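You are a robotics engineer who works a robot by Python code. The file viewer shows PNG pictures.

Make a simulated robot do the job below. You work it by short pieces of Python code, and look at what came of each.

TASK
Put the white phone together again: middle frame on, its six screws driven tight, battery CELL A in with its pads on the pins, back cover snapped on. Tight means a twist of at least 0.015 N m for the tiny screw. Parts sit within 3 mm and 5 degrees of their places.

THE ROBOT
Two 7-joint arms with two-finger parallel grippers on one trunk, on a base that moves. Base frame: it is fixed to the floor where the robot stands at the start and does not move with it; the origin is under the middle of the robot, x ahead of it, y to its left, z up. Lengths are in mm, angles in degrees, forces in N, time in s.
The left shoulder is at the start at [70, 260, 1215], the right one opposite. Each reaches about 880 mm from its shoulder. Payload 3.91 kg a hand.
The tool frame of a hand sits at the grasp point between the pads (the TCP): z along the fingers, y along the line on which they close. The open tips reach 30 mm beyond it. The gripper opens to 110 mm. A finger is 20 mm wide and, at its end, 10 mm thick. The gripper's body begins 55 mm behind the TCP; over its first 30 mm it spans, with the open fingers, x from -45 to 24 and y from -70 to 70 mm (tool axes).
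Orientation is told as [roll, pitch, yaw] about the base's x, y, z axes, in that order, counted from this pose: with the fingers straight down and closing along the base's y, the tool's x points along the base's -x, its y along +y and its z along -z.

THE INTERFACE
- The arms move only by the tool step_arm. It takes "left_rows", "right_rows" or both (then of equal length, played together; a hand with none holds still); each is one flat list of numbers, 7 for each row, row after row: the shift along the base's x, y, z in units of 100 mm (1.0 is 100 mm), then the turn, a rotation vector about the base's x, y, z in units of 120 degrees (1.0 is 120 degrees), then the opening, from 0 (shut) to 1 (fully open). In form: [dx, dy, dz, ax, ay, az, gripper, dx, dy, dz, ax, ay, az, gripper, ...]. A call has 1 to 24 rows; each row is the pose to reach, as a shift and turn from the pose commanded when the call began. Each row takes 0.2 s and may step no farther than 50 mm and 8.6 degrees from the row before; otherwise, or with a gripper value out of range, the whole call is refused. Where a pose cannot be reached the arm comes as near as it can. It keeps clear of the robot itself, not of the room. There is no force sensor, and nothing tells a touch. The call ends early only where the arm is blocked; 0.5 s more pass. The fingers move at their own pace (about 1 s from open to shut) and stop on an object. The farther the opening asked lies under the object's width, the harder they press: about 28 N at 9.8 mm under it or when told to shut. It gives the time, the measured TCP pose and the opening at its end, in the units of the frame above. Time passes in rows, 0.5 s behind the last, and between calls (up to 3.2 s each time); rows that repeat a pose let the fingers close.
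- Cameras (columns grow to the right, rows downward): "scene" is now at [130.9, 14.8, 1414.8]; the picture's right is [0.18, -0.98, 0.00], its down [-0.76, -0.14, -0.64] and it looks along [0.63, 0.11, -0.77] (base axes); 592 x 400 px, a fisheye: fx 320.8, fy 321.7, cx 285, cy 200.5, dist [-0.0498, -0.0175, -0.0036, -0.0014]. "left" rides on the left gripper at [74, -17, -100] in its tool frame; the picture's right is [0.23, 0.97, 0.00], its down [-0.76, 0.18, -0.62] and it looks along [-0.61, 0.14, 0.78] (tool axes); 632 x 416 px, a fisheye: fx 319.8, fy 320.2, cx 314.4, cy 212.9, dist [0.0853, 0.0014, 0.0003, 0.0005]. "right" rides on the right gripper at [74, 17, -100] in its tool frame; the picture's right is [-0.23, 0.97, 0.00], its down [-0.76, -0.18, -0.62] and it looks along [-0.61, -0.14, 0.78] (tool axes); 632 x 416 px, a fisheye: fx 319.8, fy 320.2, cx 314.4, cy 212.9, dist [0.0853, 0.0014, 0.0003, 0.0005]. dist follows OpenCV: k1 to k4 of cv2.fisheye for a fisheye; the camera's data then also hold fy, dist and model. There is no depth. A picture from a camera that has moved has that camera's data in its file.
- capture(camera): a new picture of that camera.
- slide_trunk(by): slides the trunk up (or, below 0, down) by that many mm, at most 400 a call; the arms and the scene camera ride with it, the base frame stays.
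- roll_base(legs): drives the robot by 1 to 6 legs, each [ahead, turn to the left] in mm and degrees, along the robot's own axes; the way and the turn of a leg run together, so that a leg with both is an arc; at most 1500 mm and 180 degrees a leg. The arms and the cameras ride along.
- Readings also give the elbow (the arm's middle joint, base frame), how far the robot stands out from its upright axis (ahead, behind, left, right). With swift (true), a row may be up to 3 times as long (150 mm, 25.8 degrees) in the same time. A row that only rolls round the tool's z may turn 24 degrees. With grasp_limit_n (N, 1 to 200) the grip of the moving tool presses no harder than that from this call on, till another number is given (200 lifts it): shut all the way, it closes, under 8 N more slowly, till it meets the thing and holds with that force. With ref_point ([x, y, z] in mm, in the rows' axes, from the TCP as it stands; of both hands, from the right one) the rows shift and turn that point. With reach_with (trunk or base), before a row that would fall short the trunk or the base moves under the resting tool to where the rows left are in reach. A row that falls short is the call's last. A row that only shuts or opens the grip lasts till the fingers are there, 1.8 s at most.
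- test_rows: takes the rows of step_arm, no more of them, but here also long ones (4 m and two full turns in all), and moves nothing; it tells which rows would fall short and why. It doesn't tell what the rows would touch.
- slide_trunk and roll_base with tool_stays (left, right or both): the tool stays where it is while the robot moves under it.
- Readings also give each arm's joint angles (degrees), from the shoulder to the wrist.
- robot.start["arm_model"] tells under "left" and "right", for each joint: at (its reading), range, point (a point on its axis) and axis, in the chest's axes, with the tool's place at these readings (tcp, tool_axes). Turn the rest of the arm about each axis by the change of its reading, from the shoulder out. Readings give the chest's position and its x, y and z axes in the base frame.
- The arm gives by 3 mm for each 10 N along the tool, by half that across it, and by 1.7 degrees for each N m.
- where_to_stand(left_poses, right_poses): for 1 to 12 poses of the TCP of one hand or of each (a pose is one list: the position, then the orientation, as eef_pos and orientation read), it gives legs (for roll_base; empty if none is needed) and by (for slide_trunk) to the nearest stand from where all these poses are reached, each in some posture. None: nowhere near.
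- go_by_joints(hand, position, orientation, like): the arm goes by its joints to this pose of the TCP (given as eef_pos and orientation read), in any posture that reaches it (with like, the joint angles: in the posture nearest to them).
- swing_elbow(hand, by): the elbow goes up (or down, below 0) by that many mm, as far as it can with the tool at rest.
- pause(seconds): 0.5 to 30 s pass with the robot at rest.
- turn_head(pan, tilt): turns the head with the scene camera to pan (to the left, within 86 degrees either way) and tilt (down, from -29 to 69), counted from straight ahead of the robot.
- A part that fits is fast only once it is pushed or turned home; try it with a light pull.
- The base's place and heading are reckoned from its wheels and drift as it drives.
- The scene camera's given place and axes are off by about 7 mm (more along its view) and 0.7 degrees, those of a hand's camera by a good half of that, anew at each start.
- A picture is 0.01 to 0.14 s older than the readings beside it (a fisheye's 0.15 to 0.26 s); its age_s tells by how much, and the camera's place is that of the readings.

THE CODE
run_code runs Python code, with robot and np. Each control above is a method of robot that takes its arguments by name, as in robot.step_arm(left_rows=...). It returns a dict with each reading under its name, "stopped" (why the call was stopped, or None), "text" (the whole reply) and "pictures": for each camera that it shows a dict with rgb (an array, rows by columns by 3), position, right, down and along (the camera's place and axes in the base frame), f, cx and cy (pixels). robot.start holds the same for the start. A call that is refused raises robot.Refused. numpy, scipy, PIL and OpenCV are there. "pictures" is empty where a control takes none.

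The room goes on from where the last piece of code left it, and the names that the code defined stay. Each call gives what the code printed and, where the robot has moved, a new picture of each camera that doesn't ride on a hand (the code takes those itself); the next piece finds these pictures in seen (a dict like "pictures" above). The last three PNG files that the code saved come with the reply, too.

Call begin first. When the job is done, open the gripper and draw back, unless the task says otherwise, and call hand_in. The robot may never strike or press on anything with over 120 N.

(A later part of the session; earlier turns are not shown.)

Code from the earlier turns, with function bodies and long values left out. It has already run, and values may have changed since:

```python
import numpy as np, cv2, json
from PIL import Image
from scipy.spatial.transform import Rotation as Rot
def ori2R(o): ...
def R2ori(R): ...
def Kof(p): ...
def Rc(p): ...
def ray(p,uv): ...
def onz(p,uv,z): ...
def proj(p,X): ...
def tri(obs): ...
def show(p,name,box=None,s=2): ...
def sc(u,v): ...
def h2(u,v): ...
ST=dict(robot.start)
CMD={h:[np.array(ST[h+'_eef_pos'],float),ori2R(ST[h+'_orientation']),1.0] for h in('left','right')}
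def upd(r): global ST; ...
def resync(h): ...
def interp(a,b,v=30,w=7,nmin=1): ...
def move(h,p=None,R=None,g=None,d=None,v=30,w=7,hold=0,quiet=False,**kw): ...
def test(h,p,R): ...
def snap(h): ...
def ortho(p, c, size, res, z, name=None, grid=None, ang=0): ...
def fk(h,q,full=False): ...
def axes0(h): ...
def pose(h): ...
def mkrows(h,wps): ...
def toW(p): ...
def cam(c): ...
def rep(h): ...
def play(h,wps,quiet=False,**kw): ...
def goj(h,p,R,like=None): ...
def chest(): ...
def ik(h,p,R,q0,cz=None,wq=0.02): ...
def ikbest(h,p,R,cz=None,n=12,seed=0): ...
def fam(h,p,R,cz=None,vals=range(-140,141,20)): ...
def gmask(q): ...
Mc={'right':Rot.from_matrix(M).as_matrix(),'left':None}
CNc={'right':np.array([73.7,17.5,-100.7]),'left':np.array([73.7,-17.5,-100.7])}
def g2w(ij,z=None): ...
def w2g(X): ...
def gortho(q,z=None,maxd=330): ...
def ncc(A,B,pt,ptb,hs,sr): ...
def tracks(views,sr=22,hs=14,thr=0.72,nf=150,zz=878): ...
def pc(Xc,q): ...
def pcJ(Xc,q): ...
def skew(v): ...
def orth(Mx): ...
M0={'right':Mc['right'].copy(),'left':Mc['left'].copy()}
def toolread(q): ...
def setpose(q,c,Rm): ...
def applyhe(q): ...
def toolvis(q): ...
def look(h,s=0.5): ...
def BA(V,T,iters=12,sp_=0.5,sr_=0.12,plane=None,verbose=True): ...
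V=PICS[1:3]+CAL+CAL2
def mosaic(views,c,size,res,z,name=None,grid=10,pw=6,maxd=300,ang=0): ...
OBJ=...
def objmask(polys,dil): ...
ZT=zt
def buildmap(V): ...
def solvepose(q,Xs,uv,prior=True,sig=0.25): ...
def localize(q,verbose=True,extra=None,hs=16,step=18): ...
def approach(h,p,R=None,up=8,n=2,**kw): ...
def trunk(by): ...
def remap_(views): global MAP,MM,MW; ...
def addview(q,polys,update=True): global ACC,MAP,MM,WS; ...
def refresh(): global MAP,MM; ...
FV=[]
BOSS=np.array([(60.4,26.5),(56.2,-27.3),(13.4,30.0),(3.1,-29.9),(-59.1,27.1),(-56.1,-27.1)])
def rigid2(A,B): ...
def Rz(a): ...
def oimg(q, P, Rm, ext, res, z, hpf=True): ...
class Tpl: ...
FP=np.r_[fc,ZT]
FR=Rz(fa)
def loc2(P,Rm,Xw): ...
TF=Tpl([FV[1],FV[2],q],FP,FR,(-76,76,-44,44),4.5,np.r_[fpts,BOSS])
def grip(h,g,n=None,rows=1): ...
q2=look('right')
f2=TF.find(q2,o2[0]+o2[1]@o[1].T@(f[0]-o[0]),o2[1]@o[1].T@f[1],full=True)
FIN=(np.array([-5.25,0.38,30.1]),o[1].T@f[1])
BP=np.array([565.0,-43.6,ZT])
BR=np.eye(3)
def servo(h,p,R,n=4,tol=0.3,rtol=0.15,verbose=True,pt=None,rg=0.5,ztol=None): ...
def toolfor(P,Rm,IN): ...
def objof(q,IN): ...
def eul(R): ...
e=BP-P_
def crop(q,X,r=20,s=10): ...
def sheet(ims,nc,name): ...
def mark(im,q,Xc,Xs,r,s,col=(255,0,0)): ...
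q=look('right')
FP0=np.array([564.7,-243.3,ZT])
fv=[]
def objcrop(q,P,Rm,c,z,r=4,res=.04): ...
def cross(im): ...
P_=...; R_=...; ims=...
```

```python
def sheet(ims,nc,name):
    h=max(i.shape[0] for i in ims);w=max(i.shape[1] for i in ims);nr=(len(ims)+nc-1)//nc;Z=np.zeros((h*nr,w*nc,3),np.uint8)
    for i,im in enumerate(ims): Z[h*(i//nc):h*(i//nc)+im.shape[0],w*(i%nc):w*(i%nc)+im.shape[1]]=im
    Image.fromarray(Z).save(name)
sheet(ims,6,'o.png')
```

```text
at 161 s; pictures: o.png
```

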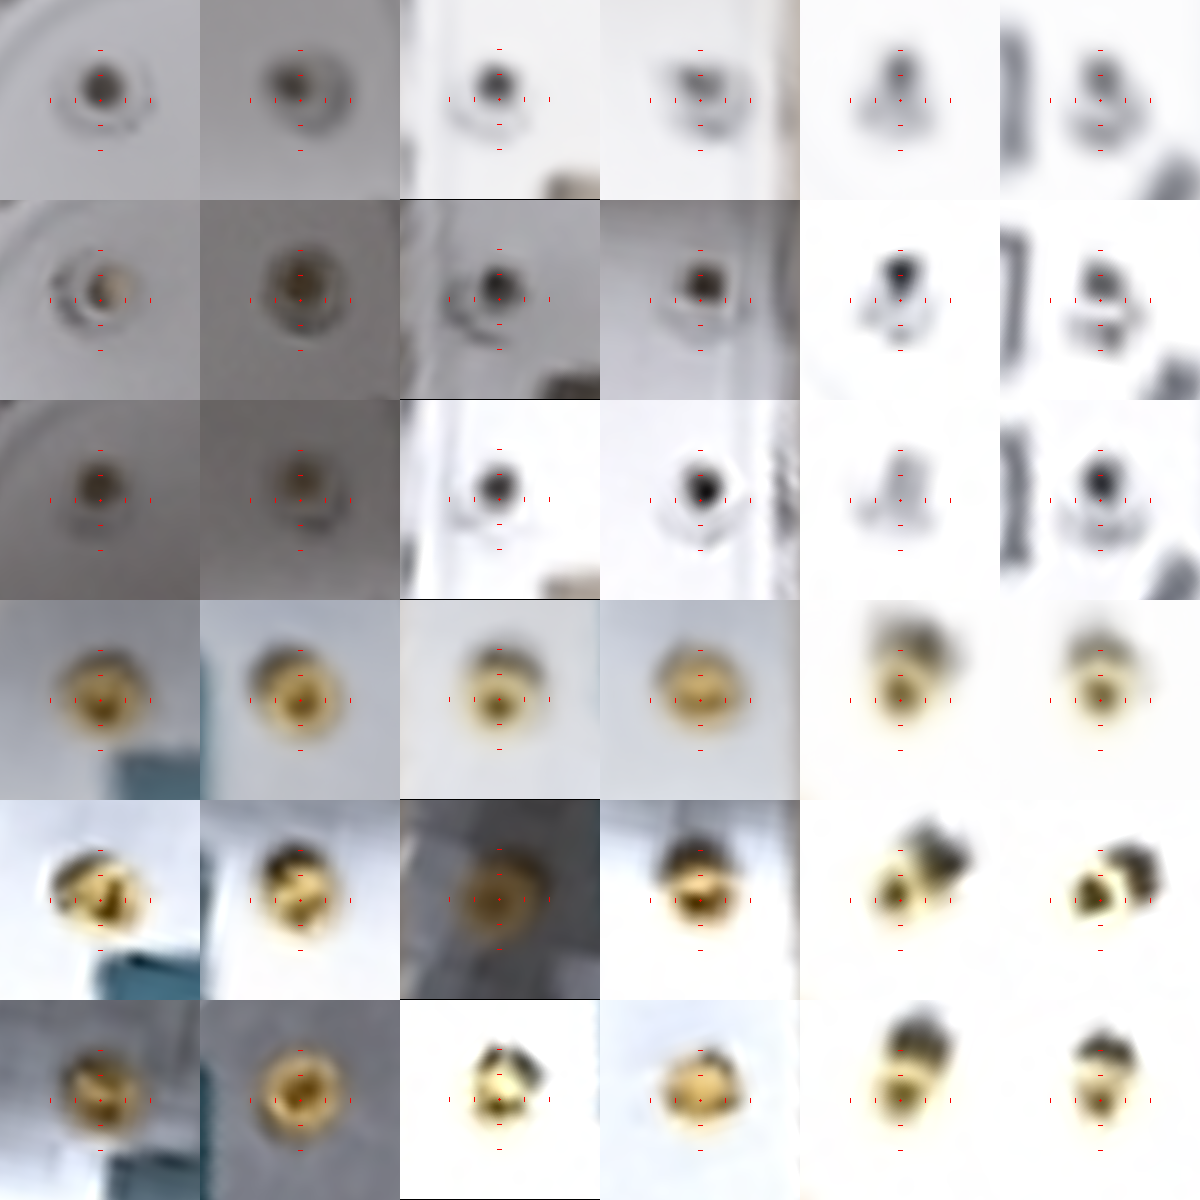

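```python
aim=np.array([-.15,.1]);c0=CMD['right'][0].copy();c0[1]-=.15;zh=c0[2]  # at zh the underside is ~6.5 up
for t in range(8):
    move('right',[c0[0],c0[1],zh-2.4],quiet=True);q=look('right');localize(q,False);P_,R_=objof(q,FIN);print(t,P_-BP,eul(R_))
    if (P_-BP)[2]<4.8: break
    c0[:2]+=.35*(aim-(P_-BP)[:2])
    move('right',[c0[0],c0[1],zh],quiet=True)
show(q,'a.png')
```

```text
0 [-0.333  0.439  3.972] [ 0.08 -0.21 -0.1 ]
at 162 s; pictures: scene, a.png
```

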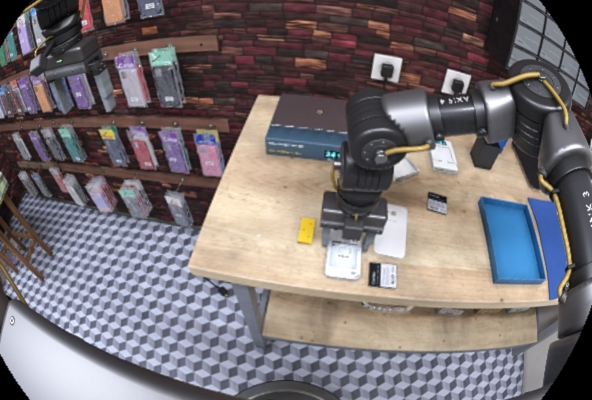

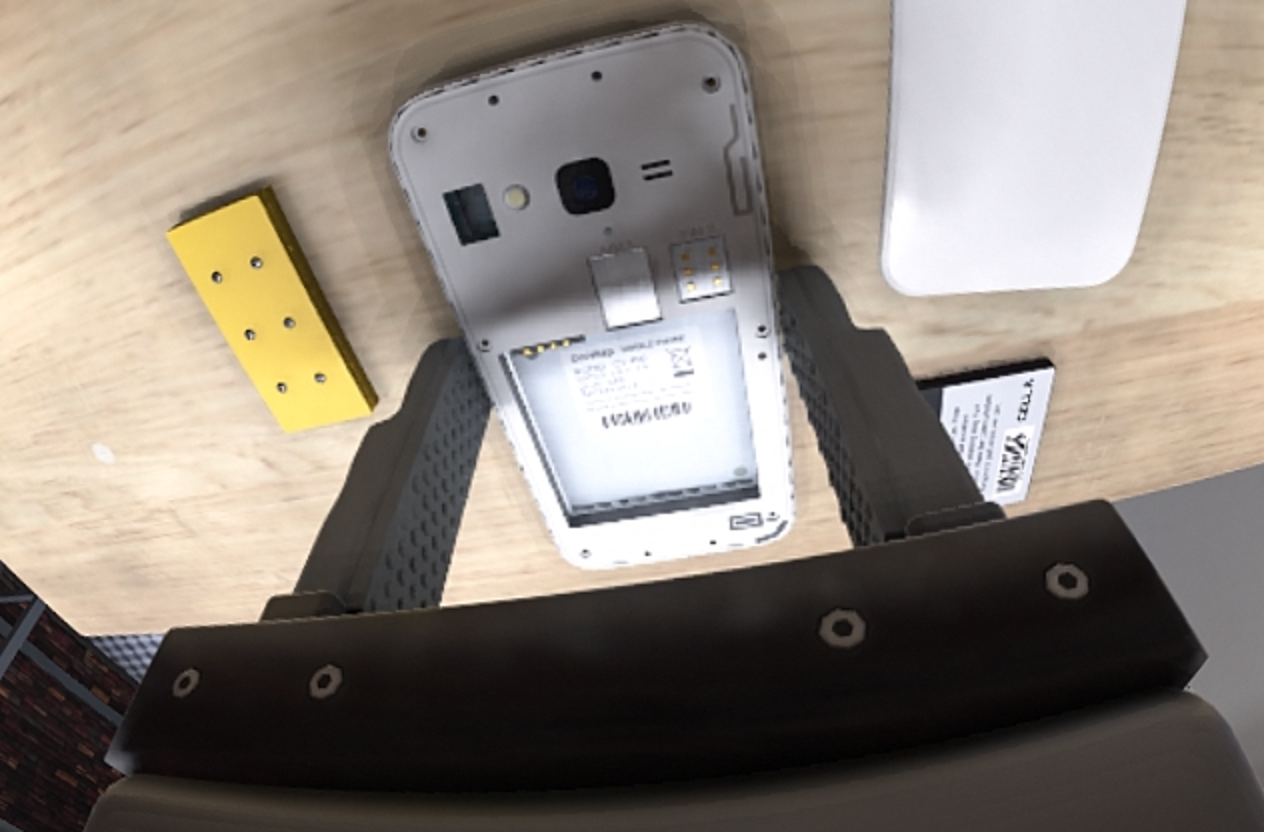

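```python
for dz in(-1.5,-1.5):
    move('right',d=[0,0,dz],quiet=True);q=look('right');localize(q,False);P_,R_=objof(q,FIN);print(P_-BP,eul(R_));TF.find(q,P_,R_,full=True)
show(q,'a.png')
```

```text
[-0.167  0.586  2.752] [ 0.07 -0.21 -0.1 ]
obj n 26 med 0.16 P [564.81 -43.03 883.26] ang [-0.04  0.12 -0.08]
[-0.304  0.49   2.551] [ 0.07 -0.2  -0.1 ]
obj n 28 med 0.17 P [564.66 -43.12 883.02] ang [-0.03  0.15 -0.08]
at 164 s; pictures: scene, a.png
```

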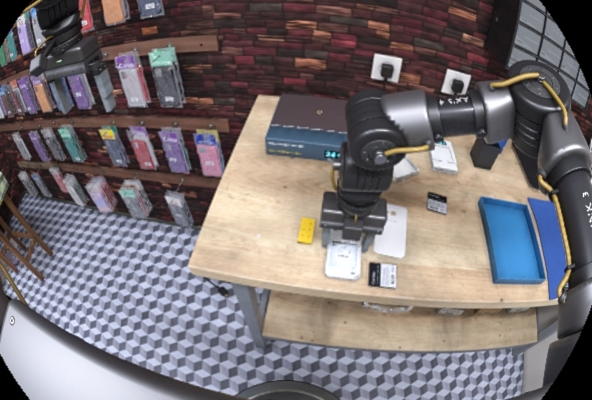

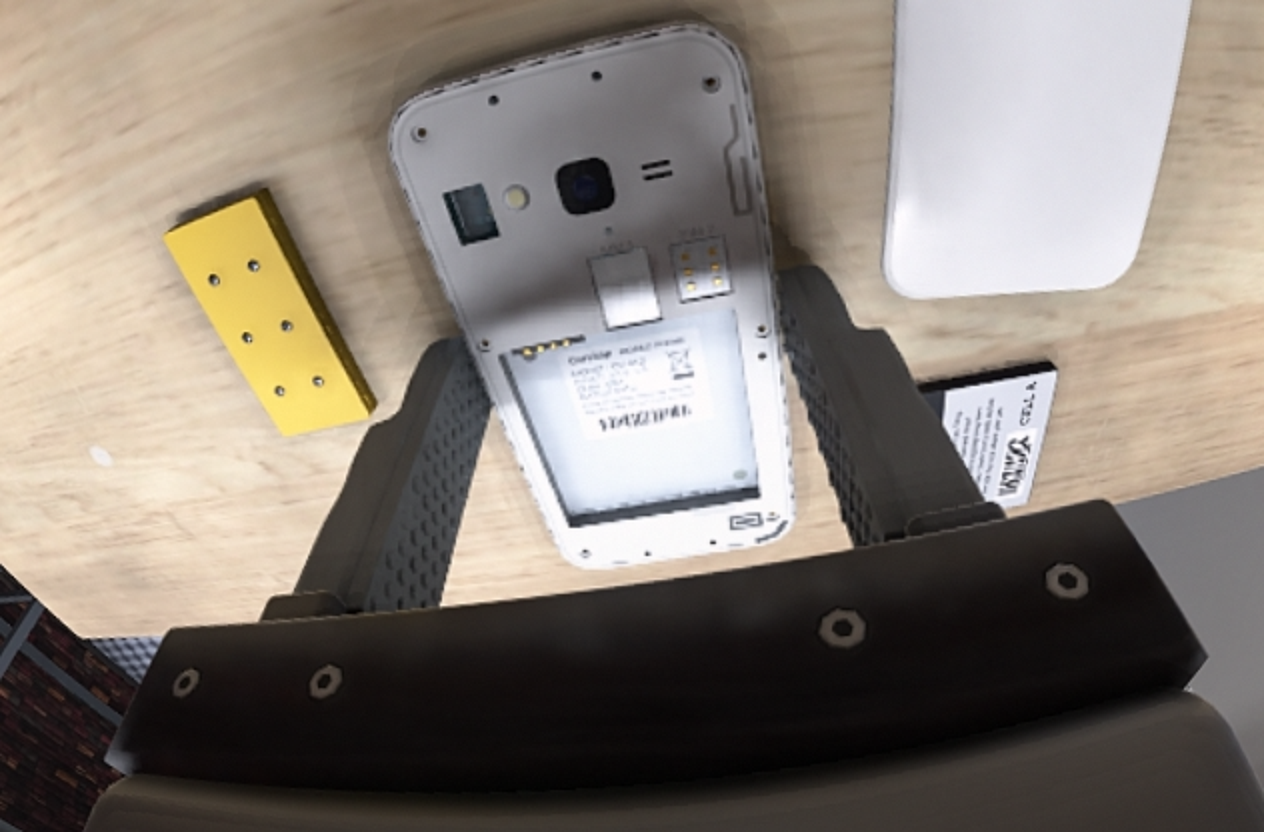

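```python
move('right',d=[0,0,-2],quiet=True);q=look('right');localize(q,False);P_,R_=objof(q,FIN);print(P_-BP,eul(R_));TF.find(q,P_,R_,full=True)
move('right',d=[0,0,3.2],quiet=True);q=look('right');localize(q,False);P_,R_=objof(q,FIN);print(P_-BP,eul(R_));TF.find(q,P_,R_,full=True)
grip('right',80/110,rows=2)
move('right',d=[0,0,25],v=10)
move('right',[590,-43,935],g=1,hold=2)
q=look('right');localize(q);PH=TF.find(q,BP+[0,0,2.8],BR);TF.find(q,*PH,full=True);show(q,'a.png')
```

```text
[-0.283  0.531  2.52 ] [ 0.08 -0.22 -0.1 ]
obj n 28 med 0.16 P [564.69 -43.08 883.  ] ang [-0.02  0.13 -0.08]
[-0.154  0.659  2.559] [ 0.09 -0.22 -0.1 ]
obj n 27 med 0.16 P [564.81 -42.95 883.03] ang [-0.05  0.13 -0.08]
right t 167.0 pos [570.5 -42.4 913.2] ori [  0.2  -0.1 179.9] w 79.8 err [-0.77  0.51 -1.5 ] [-0.02 -0.29 -0.33] J [101.7, 2.9, -116.3, 100.9, -62.9, 6.8, 6.7]
right t 168.1 pos [569.2 -43.5 939. ] ori [  0.2   0.  179.9] w 79.8 err [-2.06 -0.66 -0.7 ] [-0.02 -0.39 -0.33] J [104.4, 3.6, -114.3, 102.4, -64.4, 9.1, 7.6]
right t 168.9 pos [588.4 -42.8 934. ] ori [  0.2  -0.1 179.9] w 109.6 err [-1.59  0.2  -1.  ] [-0.02 -0.29 -0.33] J [103.7, 3.2, -115.3, 97.9, -64.1, 10.3, 3.8]
loc right n 298 inl 282 med 0.09 tcp [588.03 -42.7  933.87] ori [   0.11    0.01 -179.99] vs read [-0.47 -0.1   0.03]
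obj n 25 med 0.29 P [564.91 -43.01 883.23] ang [ 0.    0.   -0.07]
obj n 25 med 0.27 P [564.75 -42.99 882.93] ang [-0.03  0.14 -0.06]
at 169 s; pictures: scene, a.png
```

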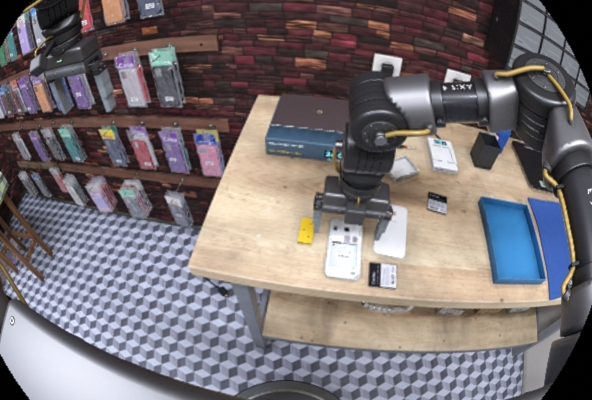

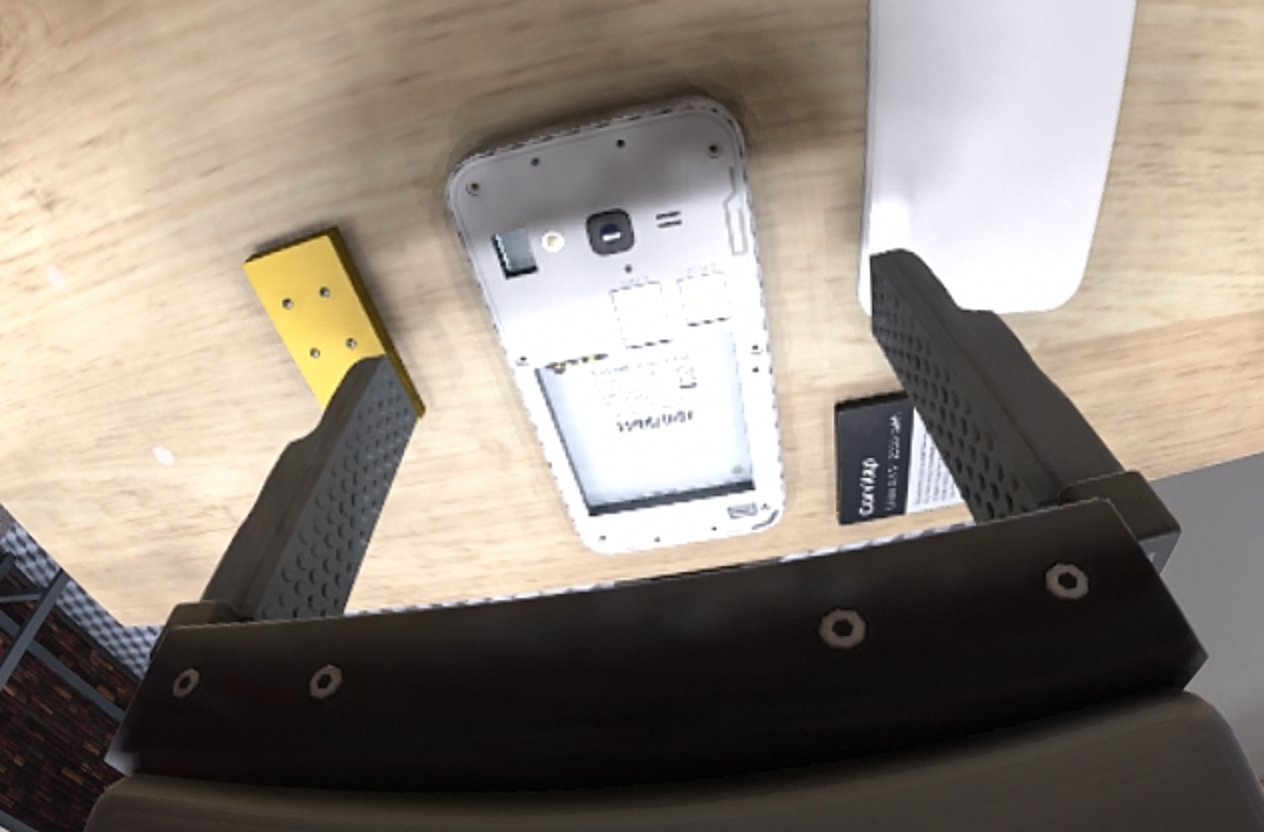

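```python
move('right',[590,-43,1000],v=25)
move('right',[600,-330,1050],v=40)
print(ik('left',[600,200,1080],[0,0,180],np.array([115,20,-120,105,-58,20,0.])))
goj('left',[600,230,1100],[0,0,180],like=[120,25,-120,110,-58,25,0])
```

```text
right t 170.6 pos [589.3 -41.9 998.2] ori [  0.2   0.  179.9] w 109.6 err [-0.73  1.13 -1.8 ] [-0.02 -0.39 -0.33] J [110.6, 4.2, -112.1, 99.7, -66.5, 16.8, 4.7]
right t 172.6 pos [ 600.6 -329.9 1048.1] ori [  0.3  -0.1 180. ] w 109.6 err [ 0.64  0.08 -1.9 ] [-0.12 -0.29 -0.23] J [122.5, 41.3, -122.9, 108.7, -73.0, 19.3, -26.8]
(array([ 126.1,   24.8, -121.6,  109.5,  -65. ,   25.6,   -8.6]), np.float64(0.0), array([ 466.,  393., 1415.]))
left t 178.6 pos [ 599.8  231.3 1100.4] ori [   0.     0.2 -179.9] w 109.7 err [0. 0. 0.] [0. 0. 0.] J [128.3, 28.6, -121.3, 109.4, -68.4, 27.3, -13.0]
at 179 s; pictures: scene
```

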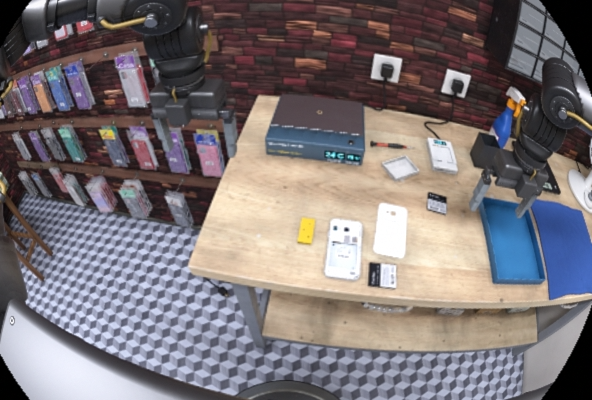

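```python
CALL=[]
poses=[([600,80,1000],[0,0,180]),([590,60,950],[0,0,180]),([590,20,960],[0,25,180]),([580,40,960],[25,10,180]),([590,20,960],[0,-25,180]),([590,40,960],[-22,0,180]),
([590,40,960],[0,0,120]),([590,60,960],[0,25,90]),([590,20,960],[22,0,100]),([590,20,960],[0,0,230]),([590,40,960],[0,20,270]),([590,0,940],[0,0,180])]
for p_,o_ in poses:
    r=move('left',p_,o_,w=8);CALL.append(look('left'))
    if r.get('bad'): break
sheet([q['rgb'] for q in CALL],3,'m.png')
```

```text
left t 180.8 pos [ 599.5   78.1 1000.9] ori [  -0.1   -0.4 -179.8] w 109.7 err [-0.45 -1.91  0.9 ] [0.1 0.4 0.2] J [113.8, 8.0, -118.0, 101.7, -61.5, 18.7, 2.7]
left t 182.2 pos [590.   57.5 949.6] ori [  -0.1   -0.4 -179.9] w 109.7 err [ 0.01 -2.51 -0.4 ] [0.1 0.4 0.1] J [107.8, 4.6, -119.0, 100.3, -60.1, 13.2, 4.7]
left t 184.1 pos [590.8  17.4 958. ] ori [  0.1  24.9 179.8] w 109.7 err [ 0.79 -2.62 -2.  ] [-0.09  0.1  -0.24] J [110.9, -4.9, -119.8, 112.2, -63.8, -14.4, 24.8]
left t 185.8 pos [581.   38.8 959.6] ori [ 24.8   9.9 179.7] w 109.7 err [ 1.   -1.16 -0.4 ] [ 0.2   0.1  -0.27] J [103.5, 20.5, -115.1, 116.0, -42.0, -7.9, -0.1]
left t 188.0 pos [590.5  19.1 960.2] ori [  0.4 -25.5 179.9] w 109.7 err [ 0.45 -0.94  0.2 ] [-0.36  0.5   0.07] J [105.2, -6.3, -125.3, 73.2, -63.1, 49.8, -11.3]
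left t 189.9 pos [588.9  38.1 961.4] ori [-21.9   0.  179.9] w 109.7 err [-1.13 -1.94  1.4 ] [-0.1  0.  -0.1] J [112.5, -16.3, -128.9, 86.7, -69.4, 27.8, 4.5]
left t 192.5 pos [590.3  38.  959.2] ori [  0.   -0.3 120. ] w 109.7 err [ 0.26 -2.01 -0.8 ] [ 0.26  0.15 -0.  ] J [113.7, -0.4, -125.8, 99.9, -51.2, 17.8, -51.1]
left t 194.6 pos [589.3  58.4 958.9] ori [-0.3 25.  89.6] w 109.7 err [-0.7  -1.64 -1.1 ] [-0.   -0.27 -0.27] J [109.8, 19.3, -126.8, 110.0, -30.7, 8.2, -89.5]
left t 196.5 pos [590.9  18.9 959.1] ori [22.2  0.  99.8] w 109.7 err [ 0.91 -1.14 -0.9 ] [-0.03  0.2  -0.2 ] J [109.2, -3.7, -129.8, 81.5, -47.9, 46.6, -81.1]
left t 200.9 pos [589.4  18.  958.8] ori [   0.    -0.4 -129.9] w 109.7 err [-0.58 -2.01 -1.2 ] [-0.31  0.26  0.1 ] J [104.1, 1.5, -110.2, 95.0, -68.8, 12.5, 53.6]
left t 203.1 pos [589.7  39.6 958.5] ori [  0.   20.1 -89.8] w 109.7 err [-0.34 -0.43 -1.5 ] [0.1 0.  0.2] J [109.0, -12.8, -122.7, 86.3, -75.4, 23.0, 92.6]
left t 206.5 pos [589.7  -1.3 939.7] ori [  0.   -0.1 179.7] w 109.7 err [-0.33 -1.29 -0.3 ] [ 0.   0.1 -0.3] J [110.2, -6.2, -125.6, 94.1, -51.0, 17.6, 9.8]
at 207 s; pictures: scene, m.png
```

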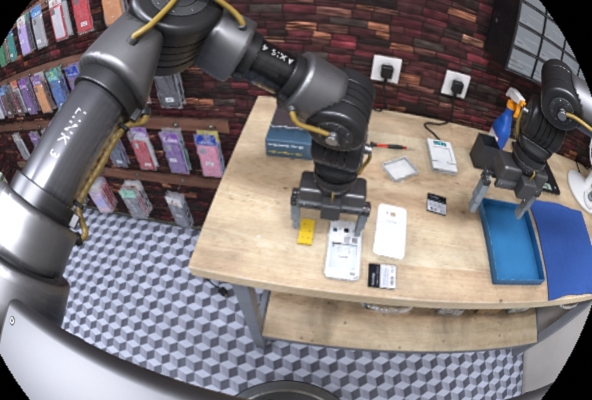

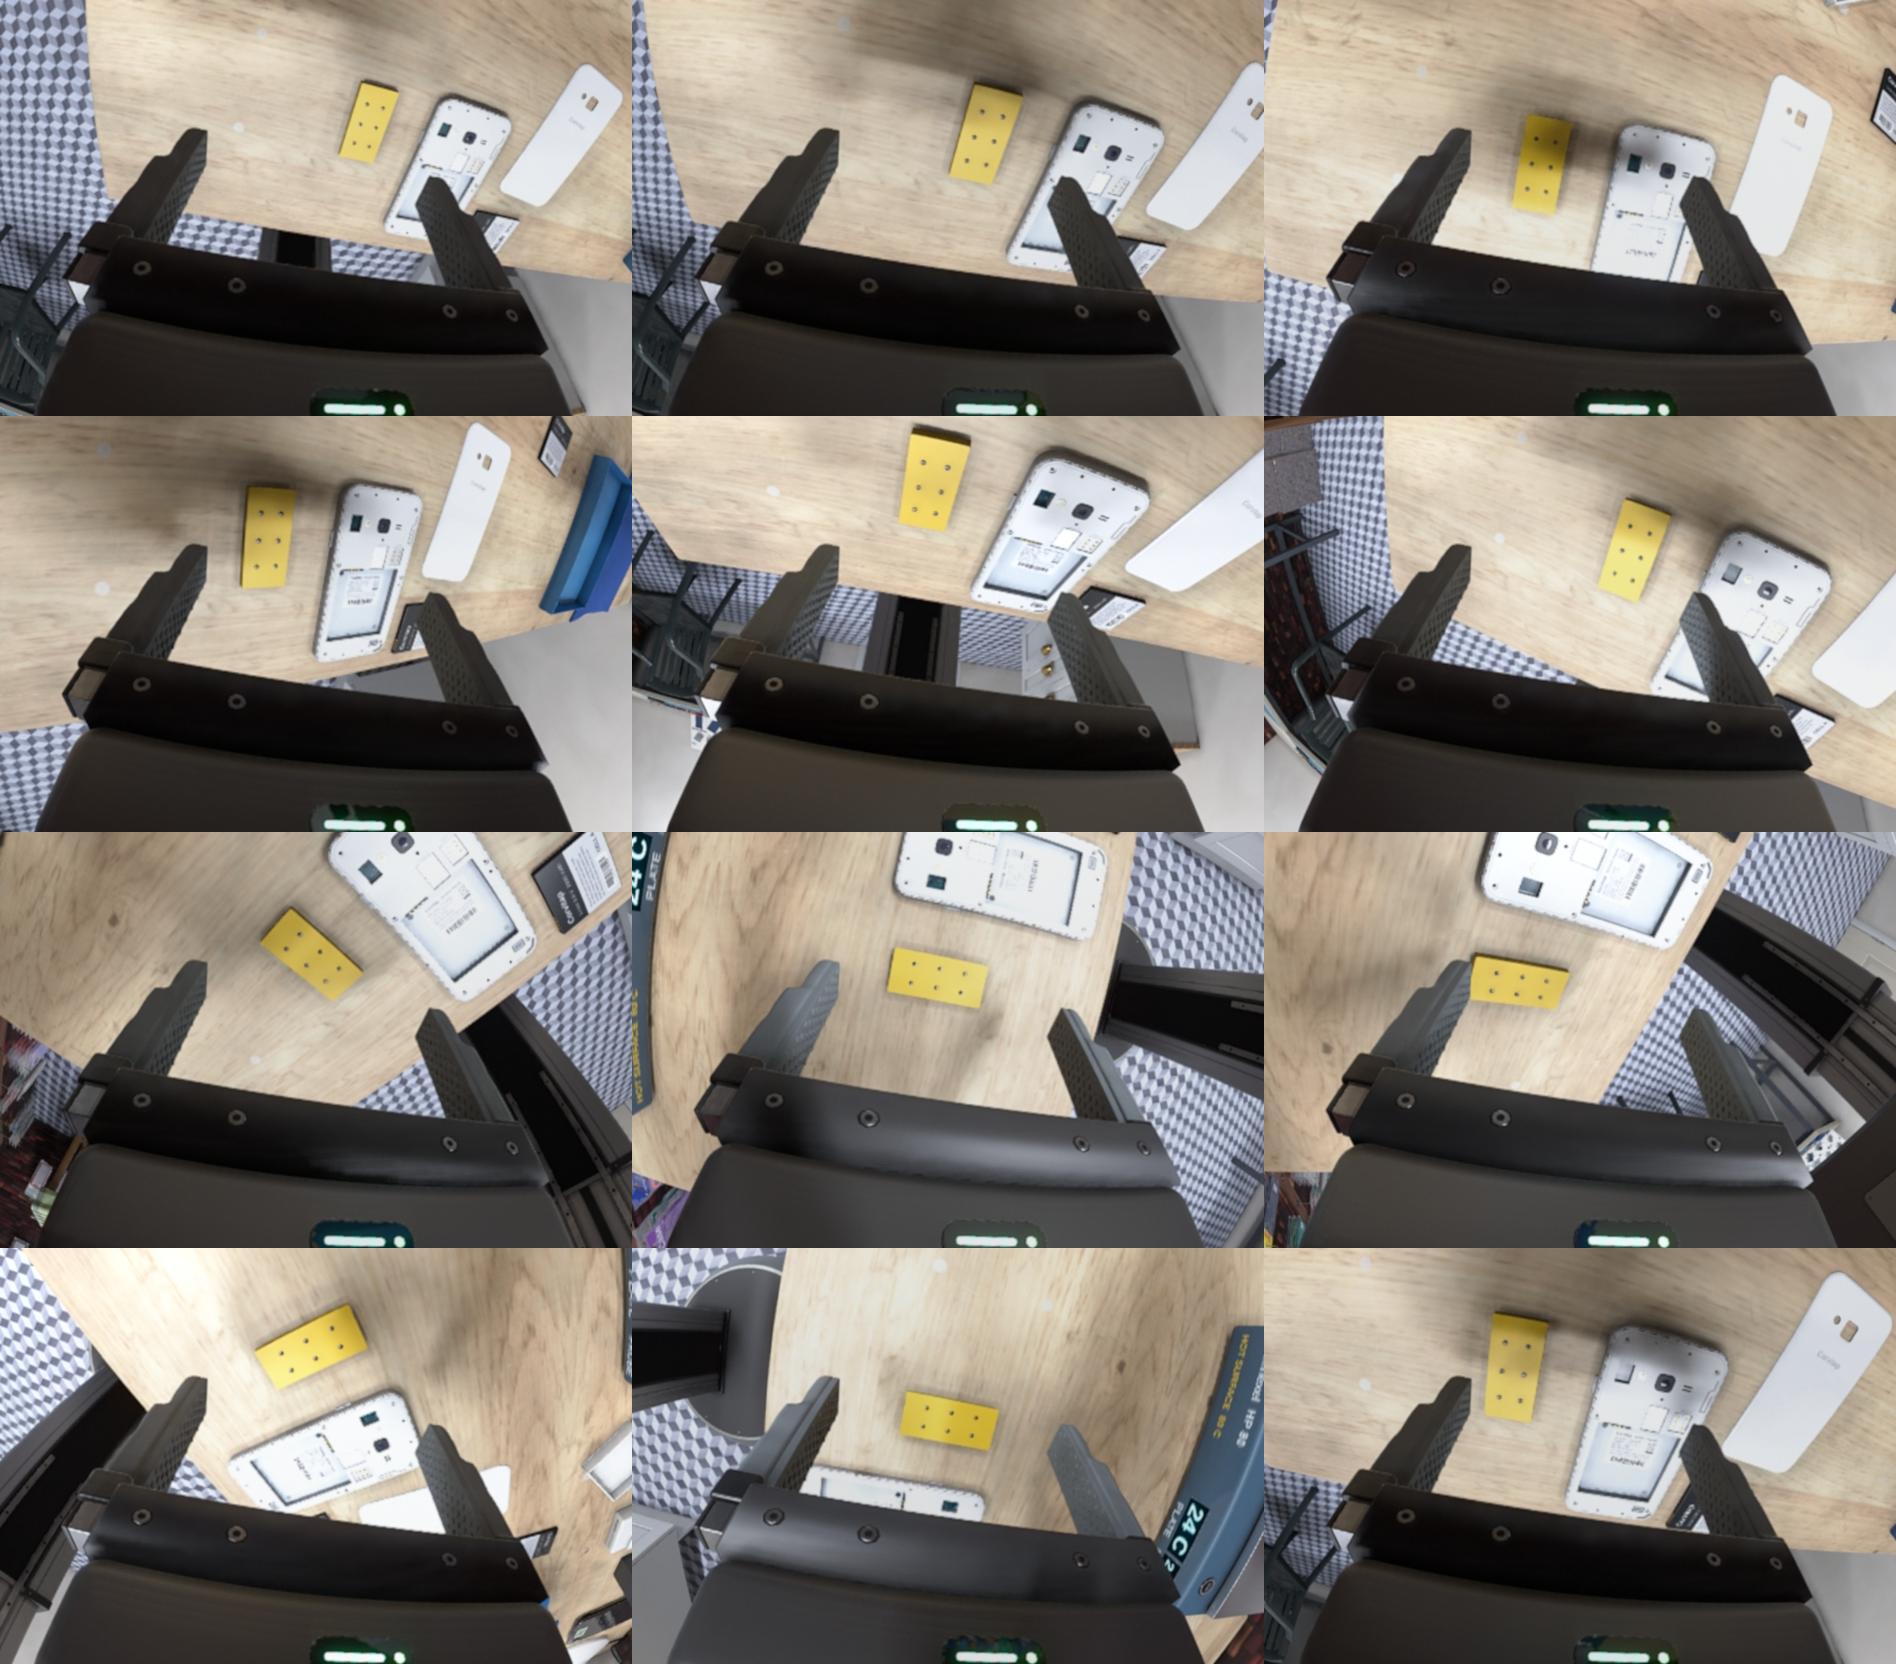

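```python
def solvepose(q,Xs,uv,sig=0.25):
    c=q['position'].copy();Rm=orth(Rc(q));tp,tR=toolread(q);h=q['cam'];c0=tp+tR@CNc[h];Rp=tR@Mc[h]
    for it in range(14):
        Xc=(Xs-c)@Rm;u,J=pcJ(Xc,q);r=u-uv;e=np.linalg.norm(r,axis=1);s=max(.25,8*.6**it);w=1/(1+(e/s)**2)/sig
        A=(np.concatenate([-J@Rm.T,J@skew(Xc)],2)*w[:,None,None]).reshape(-1,6);b=(r*w[:,None]).ravel()
        pw=np.r_[[1/1.5]*3,[1/np.radians(.3)]*3]
        A=np.r_[A,np.diag(pw)];b=np.r_[b,pw*np.r_[c-c0,Rot.from_matrix(Rp.T@Rm).as_rotvec()]]
        d=-np.linalg.lstsq(A,b,rcond=None)[0];c+=d[:3];Rm=Rm@Rot.from_rotvec(d[3:]).as_matrix()
    return c,Rm,e,np.linalg.inv(A.T@A)
for rnd in range(2):
    cs=[];rs=[]
    for q in CALL:
        applyhe(q)
        if localize(q,rnd==1) is not None:
            tp,tR=toolread(q);cs.append(tR.T@(q['position']-tp));rs.append(tR.T@Rc(q))
    CNc['left']=np.median(cs,0);Mc['left']=orth(np.mean(rs,0));print(CNc['left'],np.std(cs,0),np.degrees(Rot.from_matrix(M0['left'].T@Mc['left']).as_rotvec()))
print(np.array(cs))
for i in(2,3,4,11): TF.find(CALL[i],*PH)
```

```text
[  78.235  -20.812 -106.021] [0.295 0.589 0.552] [-0.329  0.119  0.368]
loc left n 391 inl 377 med 0.14 tcp [ 599.8    77.   1000.12] ori [  -0.07   -0.55 -179.91] vs read [-0.26 -0.26 -0.57]
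loc left n 309 inl 287 med 0.13 tcp [590.53  56.43 949.36] ori [  -0.13   -0.53 -179.94] vs read [-0.39 -0.33 -0.02]
loc left n 350 inl 336 med 0.13 tcp [589.53  17.23 958.24] ori [ -0.06  24.76 179.82] vs read [-0.49  0.39  1.13]
loc left n 167 inl 145 med 0.14 tcp [581.3   38.83 959.23] ori [ 24.84   9.78 179.75] vs read [ 0.33 -1.08  0.  ]
loc left n 239 inl 222 med 0.13 tcp [590.13  18.75 959.1 ] ori [  0.23 -25.42 179.75] vs read [-0.08 -0.02 -0.52]
loc left n 341 inl 325 med 0.13 tcp [589.7   39.23 960.68] ori [-21.95  -0.2  179.88] vs read [0.05 1.3  0.03]
loc left n 259 inl 249 med 0.11 tcp [590.89  38.14 959.87] ori [  0.09  -0.28 119.83] vs read [ 0.74 -0.29  0.42]
loc left n 185 inl 171 med 0.14 tcp [590.25  58.43 959.52] ori [-0.35 25.1  89.68] vs read [-0.11 -0.19  0.46]
loc left n 230 inl 209 med 0.16 tcp [590.96  18.17 959.87] ori [22.11 -0.19 99.75] vs read [-0.09 -0.35  0.51]
loc left n 225 inl 193 med 0.16 tcp [589.89  18.25 959.28] ori [  -0.15   -0.43 -130.03] vs read [-0.31  0.47  0.17]
loc left n 294 inl 270 med 0.12 tcp [589.13  38.54 959.47] ori [ -0.23  19.75 -90.19] vs read [-0.98 -0.77 -0.37]
loc left n 272 inl 254 med 0.12 tcp [589.56  -1.68 940.1 ] ori [  0.01  -0.17 179.7 ] vs read [-0.04 -0.05  0.16]
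[  78.286  -20.888 -106.008] [0.268 0.564 0.547] [-0.348  0.131  0.371]
[[  78.172  -20.698 -105.279]
 [  77.952  -20.498 -105.917]
 [  78.225  -21.092 -107.297]
 [  78.583  -19.914 -105.496]
 [  78.34   -20.456 -105.623]
 [  78.298  -21.948 -105.563]
 [  78.809  -21.48  -106.432]
 [  78.273  -20.682 -106.606]
 [  78.549  -21.035 -106.335]
 [  78.466  -21.524 -106.1  ]
 [  77.769  -21.656 -105.674]
 [  78.227  -20.741 -106.16 ]]
obj n 14 med 0.31 P [565.09 -43.49 883.23] ang [0.   0.   0.08]
obj n 22 med 0.45 P [564.98 -44.   883.23] ang [0.   0.   0.02]
obj n 25 med 0.32 P [564.6  -43.57 883.23] ang [ 0.    0.   -0.14]
obj n 21 med 0.24 P [564.9  -43.34 883.23] ang [ 0.    0.   -0.08]
at 207 s; pictures: none, as the robot has not moved
```

```python
for q in CALL[1:]: addview(q,OBJ,False)
refresh()
move('left',[590,0,1000],v=25,quiet=True)
move('left',[560,260,1080],v=40)
s=cam('scene');show(s,'s.png',(330,120,480,220),8)
print(onz(s,[(372,144),(406,148),(365,160),(400,157),(385,165),(416,171),(398,180),(428,138)],886))
move('right',[700,-220,1050],[0,-20,180],v=40)
move('right',[800,-170,1020],[0,-35,180],v=30)
q=look('right');show(q,'a.png')
```

```text
left t 210.8 pos [ 557.8  258.7 1078.5] ori [  0.   -0.1 179.8] w 109.7 err [-2.25 -1.3  -1.5 ] [ 0.   0.1 -0.2] J [130.1, 34.6, -124.6, 120.7, -65.2, 22.9, -9.0]
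[[ 897.553 -102.708  886.   ]
 [ 904.25  -199.626  886.   ]
 [ 829.686  -82.951  886.   ]
 [ 862.412 -178.286  886.   ]
 [ 822.339 -134.846  886.   ]
 [ 818.619 -218.377  886.   ]
 [ 776.225 -166.016  886.   ]
 [ 969.531 -276.866  886.   ]]
right t 212.2 pos [ 697.6 -218.3 1046. ] ori [ -0.1 -19.7 179.9] w 109.6 err [-2.42  1.73 -4.  ] [ 0.09 -0.3  -0.13] J [112.0, 1.1, -146.2, 53.4, -77.7, 64.1, -53.0]
STOPPED None
['right hand out of reach, approached as far as the arm can: row 1 (row 1: joint 3 at its end (1 is at the shoulder); short by 28.0 mm and 4.0 degrees)']
right t 212.9 pos [ 698.9 -218.3 1045.9] ori [  0.2 -19.8 179.8] w 109.6 err [0. 0. 0.] [0. 0. 0.] J [111.6, 0.7, -146.4, 52.1, -78.9, 64.4, -54.5]
at 213 s; pictures: scene, s.png, a.png
```

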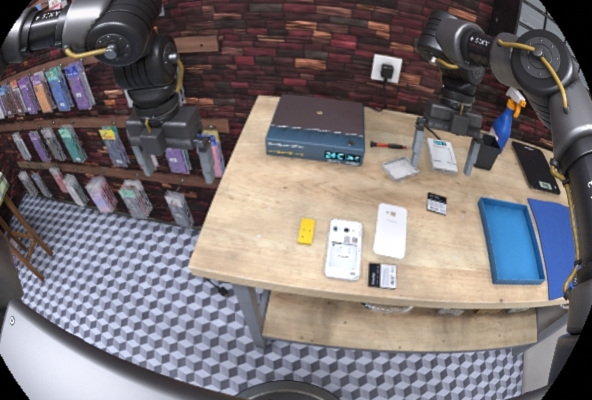

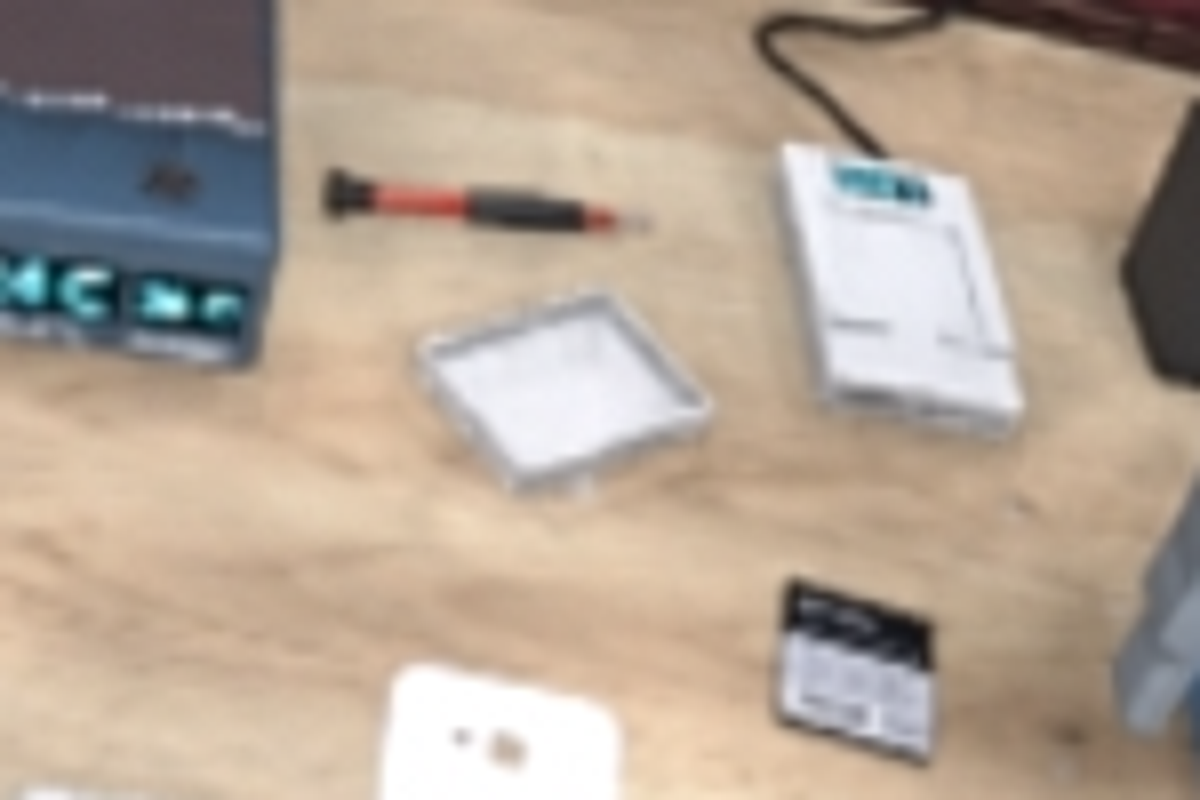

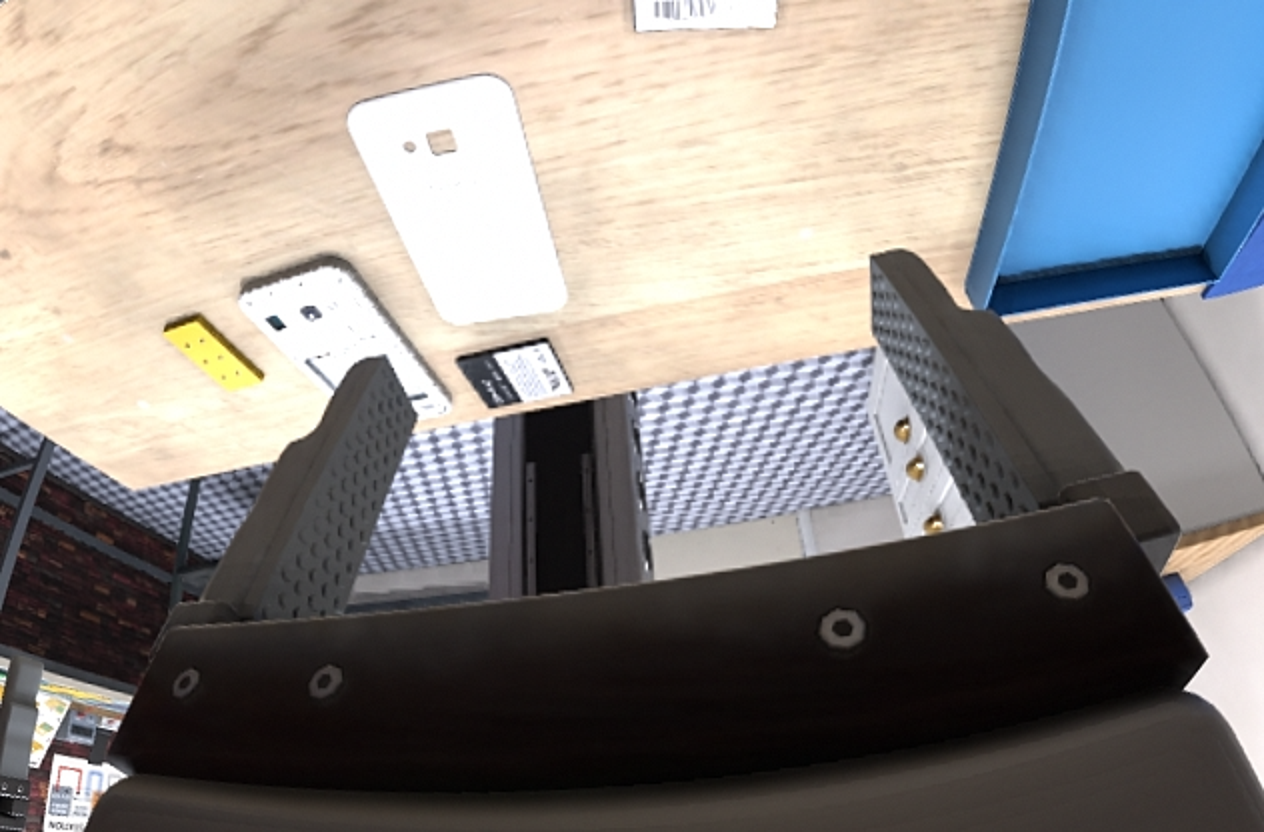

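```python
move('right',[600,-250,1060],[0,0,180],v=30)
def chest_if(hd,cx=98,cy=0,cz=1215): return np.array([cx,cy,cz]),Rz(hd)
_chest=chest
for hd,cz in((20,1150),(30,1150),(30,1215),(40,1150)):
    chest=lambda: chest_if(hd,cz=cz)
    print(hd,cz);fam('right',[902,-165,915],[0,0,90],vals=range(-140,141,30))
chest=_chest
```

```text
right t 214.8 pos [ 600.9 -249.2 1061.4] ori [ -0.4   0.4 179.6] w 109.6 err [0.93 0.8  1.4 ] [ 0.4 -0.4 -0.4] J [122.1, 32.1, -119.6, 110.3, -69.6, 20.9, -14.7]
20 1150
   [  64.   13.   10.   48.   -8. -113.  -79.] mg 2 el [ 606. -190. 1014.]
   [ 79.  20.  10.  14. -62. -97. -30.] mg 12 el [ 630. -227. 1113.]
30 1150
   [ 107.   37. -140.   48.  -68.   36.   42.] mg 7 el [ 661. -219. 1220.]
   [  97.   36. -110.   29.  -87.   17.   23.] mg -3 el [ 667. -203. 1180.]
   [-64. 148.  10.  61. -34.  47.  68.] mg -1 el [ 650. -206. 1265.]
   [106.  17. 130.  51.  62.  39. 137.] mg 17 el [ 655. -131. 1230.]
30 1215
   [ 100.   37. -140.   48.  -60.   34.   47.] mg 7 el [ 666. -218. 1247.]
   [  91.   37. -110.   31.  -80.   17.   25.] mg 4 el [ 668. -205. 1208.]
   [ 85.  31. -50.  -3. -83. -37.  -8.] mg -5 el [ 668. -174. 1208.]
   [ 77.  35. -20.  10. -86. -63.  -5.] mg -2 el [ 665. -214. 1175.]
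   [  49.   23.   10.   61.   17. -114. -100.] mg 1 el [ 609. -183. 1011.]
   [ 70.  33.  10.  16. -86. -89.  -9.] mg -2 el [ 659. -222. 1138.]
   [  57.   21.   40.   48.  -60. -117.  -42.] mg -2 el [ 628. -170. 1045.]
   [ 88.  21. 100.  21.  85.   8. 168.] mg -1 el [ 667. -159. 1198.]
   [ 98.  17. 130.  47.  61.  34. 139.] mg 17 el [ 662. -132. 1245.]
40 1150
   [ 116.   56. -140.   62.  -72.   25.   43.] mg 7 el [ 678. -249. 1228.]
   [ 103.   59. -110.   54.  -87.   10.   34.] mg -3 el [ 683. -254. 1188.]
   [-53. 144. -20.  75.  -5.  44.  86.] mg 3 el [ 665. -168. 1306.]
   [-54. 131.  10.  70. -46.  38.  60.] mg 12 el [ 671. -225. 1274.]
   [-64. 124.  40.  62. -72.  25.  43.] mg 2 el [ 678. -249. 1228.]
   [ 99.  22. 100.  56.  84.  14. 142.] mg 0 el [ 685.  -68. 1198.]
   [115.  25. 130.  70.  47.  38. 118.] mg 17 el [ 673.  -96. 1274.]
at 215 s; pictures: scene
```

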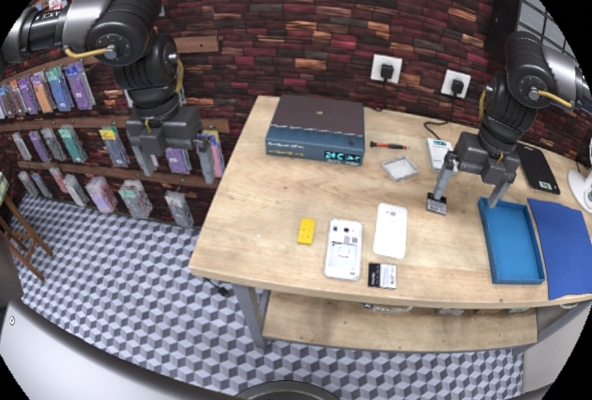

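```python
print(ST['robot x, y, heading'])
r=upd(robot.roll_base(legs=[[55,0],[0,25]]));print(r['text'])
upd(robot.pause(seconds=1.5));resync('left');resync('right');rep('right');print(chest())
```

```text
[89.2, 38.4, 24.1]
time: 217.4
left_eef_pos: [250.2, 578.3, 1077.4]
left_orientation: [0.2, -0.3, -131.8]
left_width: 109.7
left_joint angles: [130.0, 34.7, -124.6, 120.6, -65.3, 23.0, -9.2]
left_elbow: [21.0, 614.1, 1416.5]
right_eef_pos: [659.8, 274.0, 1060.4]
right_orientation: [0.1, -0.4, -131.2]
right_width: 109.6
right_joint angles: [122.0, 31.7, -119.7, 109.9, -70.0, 21.5, -15.5]
right_elbow: [706.2, 43.6, 1385.9]
trunk travel left (down, up): [-731.0, 209.0]
robot x, y, heading: [141.4, 64.0, 48.4]
stands out: [604.0, 284.0, 534.0, 512.0]
chest position: [139.2, 62.1, 1219.8]
chest axes: [[0.6645, 0.7473, -0.0006], [-0.7473, 0.6645, -0.0006], [0.0, 0.0008, 1.0]]
head pan, tilt: [10.2, 50.3]
right t 218.9 pos [ 714.8  -20.5 1059.7] ori [   0.1   -0.4 -155.3] w 109.6 err [0. 0. 0.] [0. 0. 0.] J [122.0, 31.7, -119.7, 109.9, -70.0, 21.5, -15.5]
(array([ 154.18,   -0.39, 1220.7 ]), array([[ 0.912, -0.411,  0.   ],
       [ 0.411,  0.912,  0.   ],
       [-0.   ,  0.   ,  1.   ]]))
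at 219 s; pictures: scene
```

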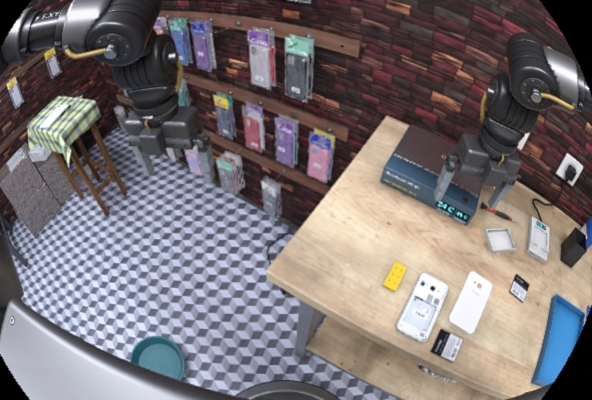

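```python
upd(robot.turn_head(pan=-25,tilt=48))
move('right',[760,-165,1040],[0,0,150],v=30)
q0=look('right')
move('right',[860,-165,1000],[0,0,92],v=25)
q1=look('right');show(q1,'a.png')
```

```text
right t 222.4 pos [ 758.1 -166.  1041.1] ori [ -0.1  -0.2 149.9] w 109.6 err [-1.91 -1.02  1.1 ] [ 0.19  0.12 -0.1 ] J [123.4, 51.4, -124.4, 108.6, -76.6, 16.9, 17.3]
right t 225.2 pos [ 860.9 -165.2  999.8] ori [-0.2 -0.1 91.6] w 109.6 err [ 0.87 -0.22 -0.2 ] [ 0.11 -0.2  -0.4 ] J [111.0, 43.8, -122.5, 79.1, -75.4, 17.8, 55.9]
at 226 s; pictures: scene, a.png
```

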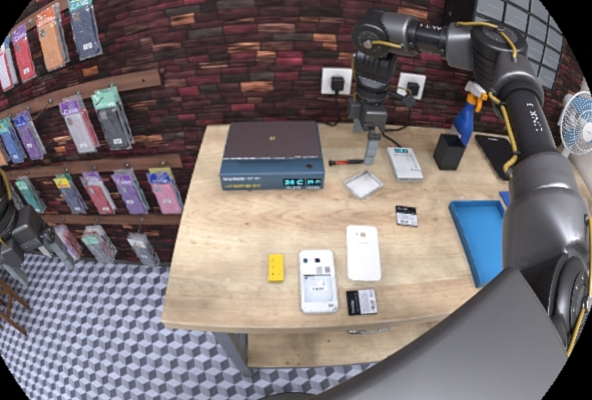

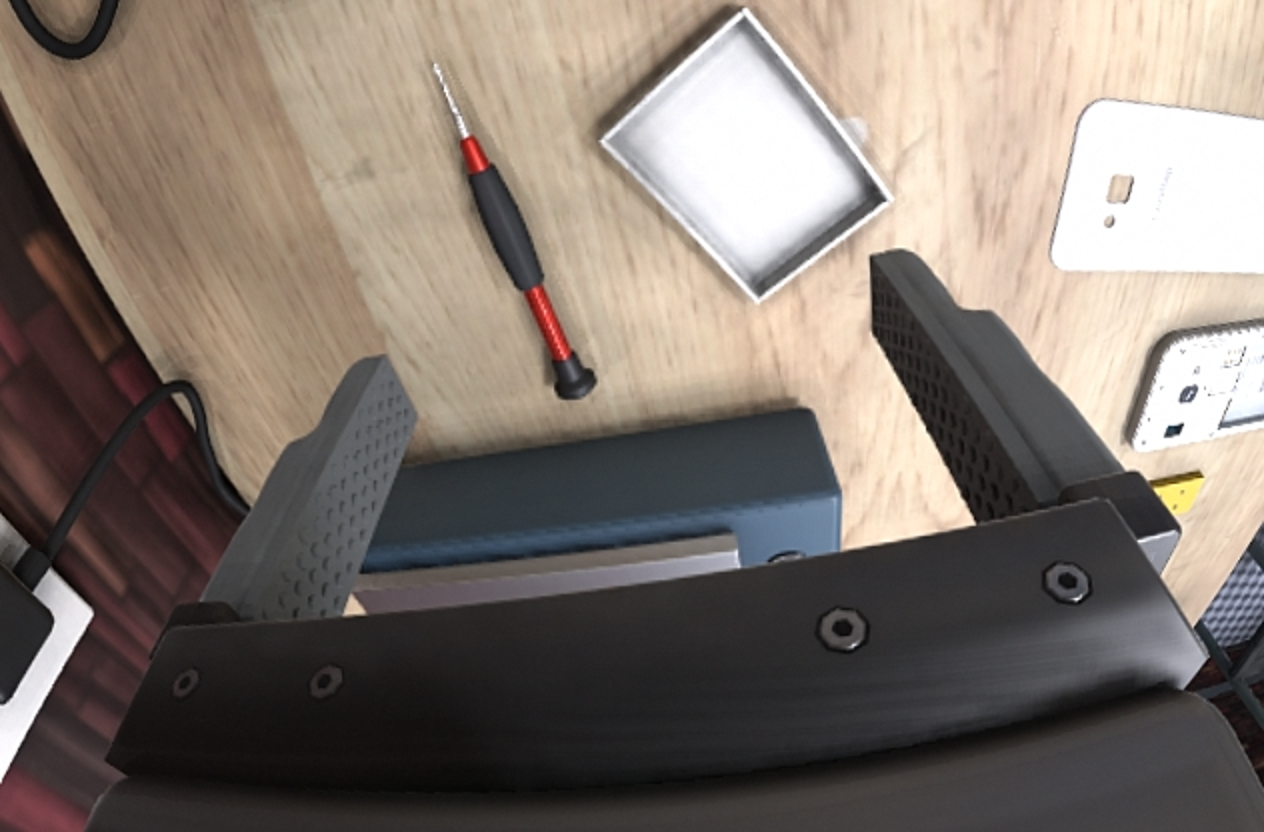

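```python
print(onz(q1,[h2(435,62),h2(468,138),h2(535,288),h2(577,390)],ZT+6))
move('right',[893,-170,950],[0,0,94],v=20)
q2=look('right');show(q2,'a.png')
mosaic([q2],(900,-165),(70,170),0.125,ZT+6,'o.png',10);
```

```text
[[ 909.327 -227.113  886.43 ]
 [ 906.342 -200.92   886.43 ]
 [ 899.402 -143.16   886.43 ]
 [ 895.344  -96.022  886.43 ]]
right t 227.0 pos [ 891.9 -168.9  951.3] ori [ 0.1 -0.1 93.9] w 109.6 err [-1.13  1.1   1.3 ] [ 0.09  0.11 -0.1 ] J [103.9, 39.9, -124.7, 66.5, -70.4, 19.9, 47.0]
at 228 s; pictures: scene, a.png, o.png
```

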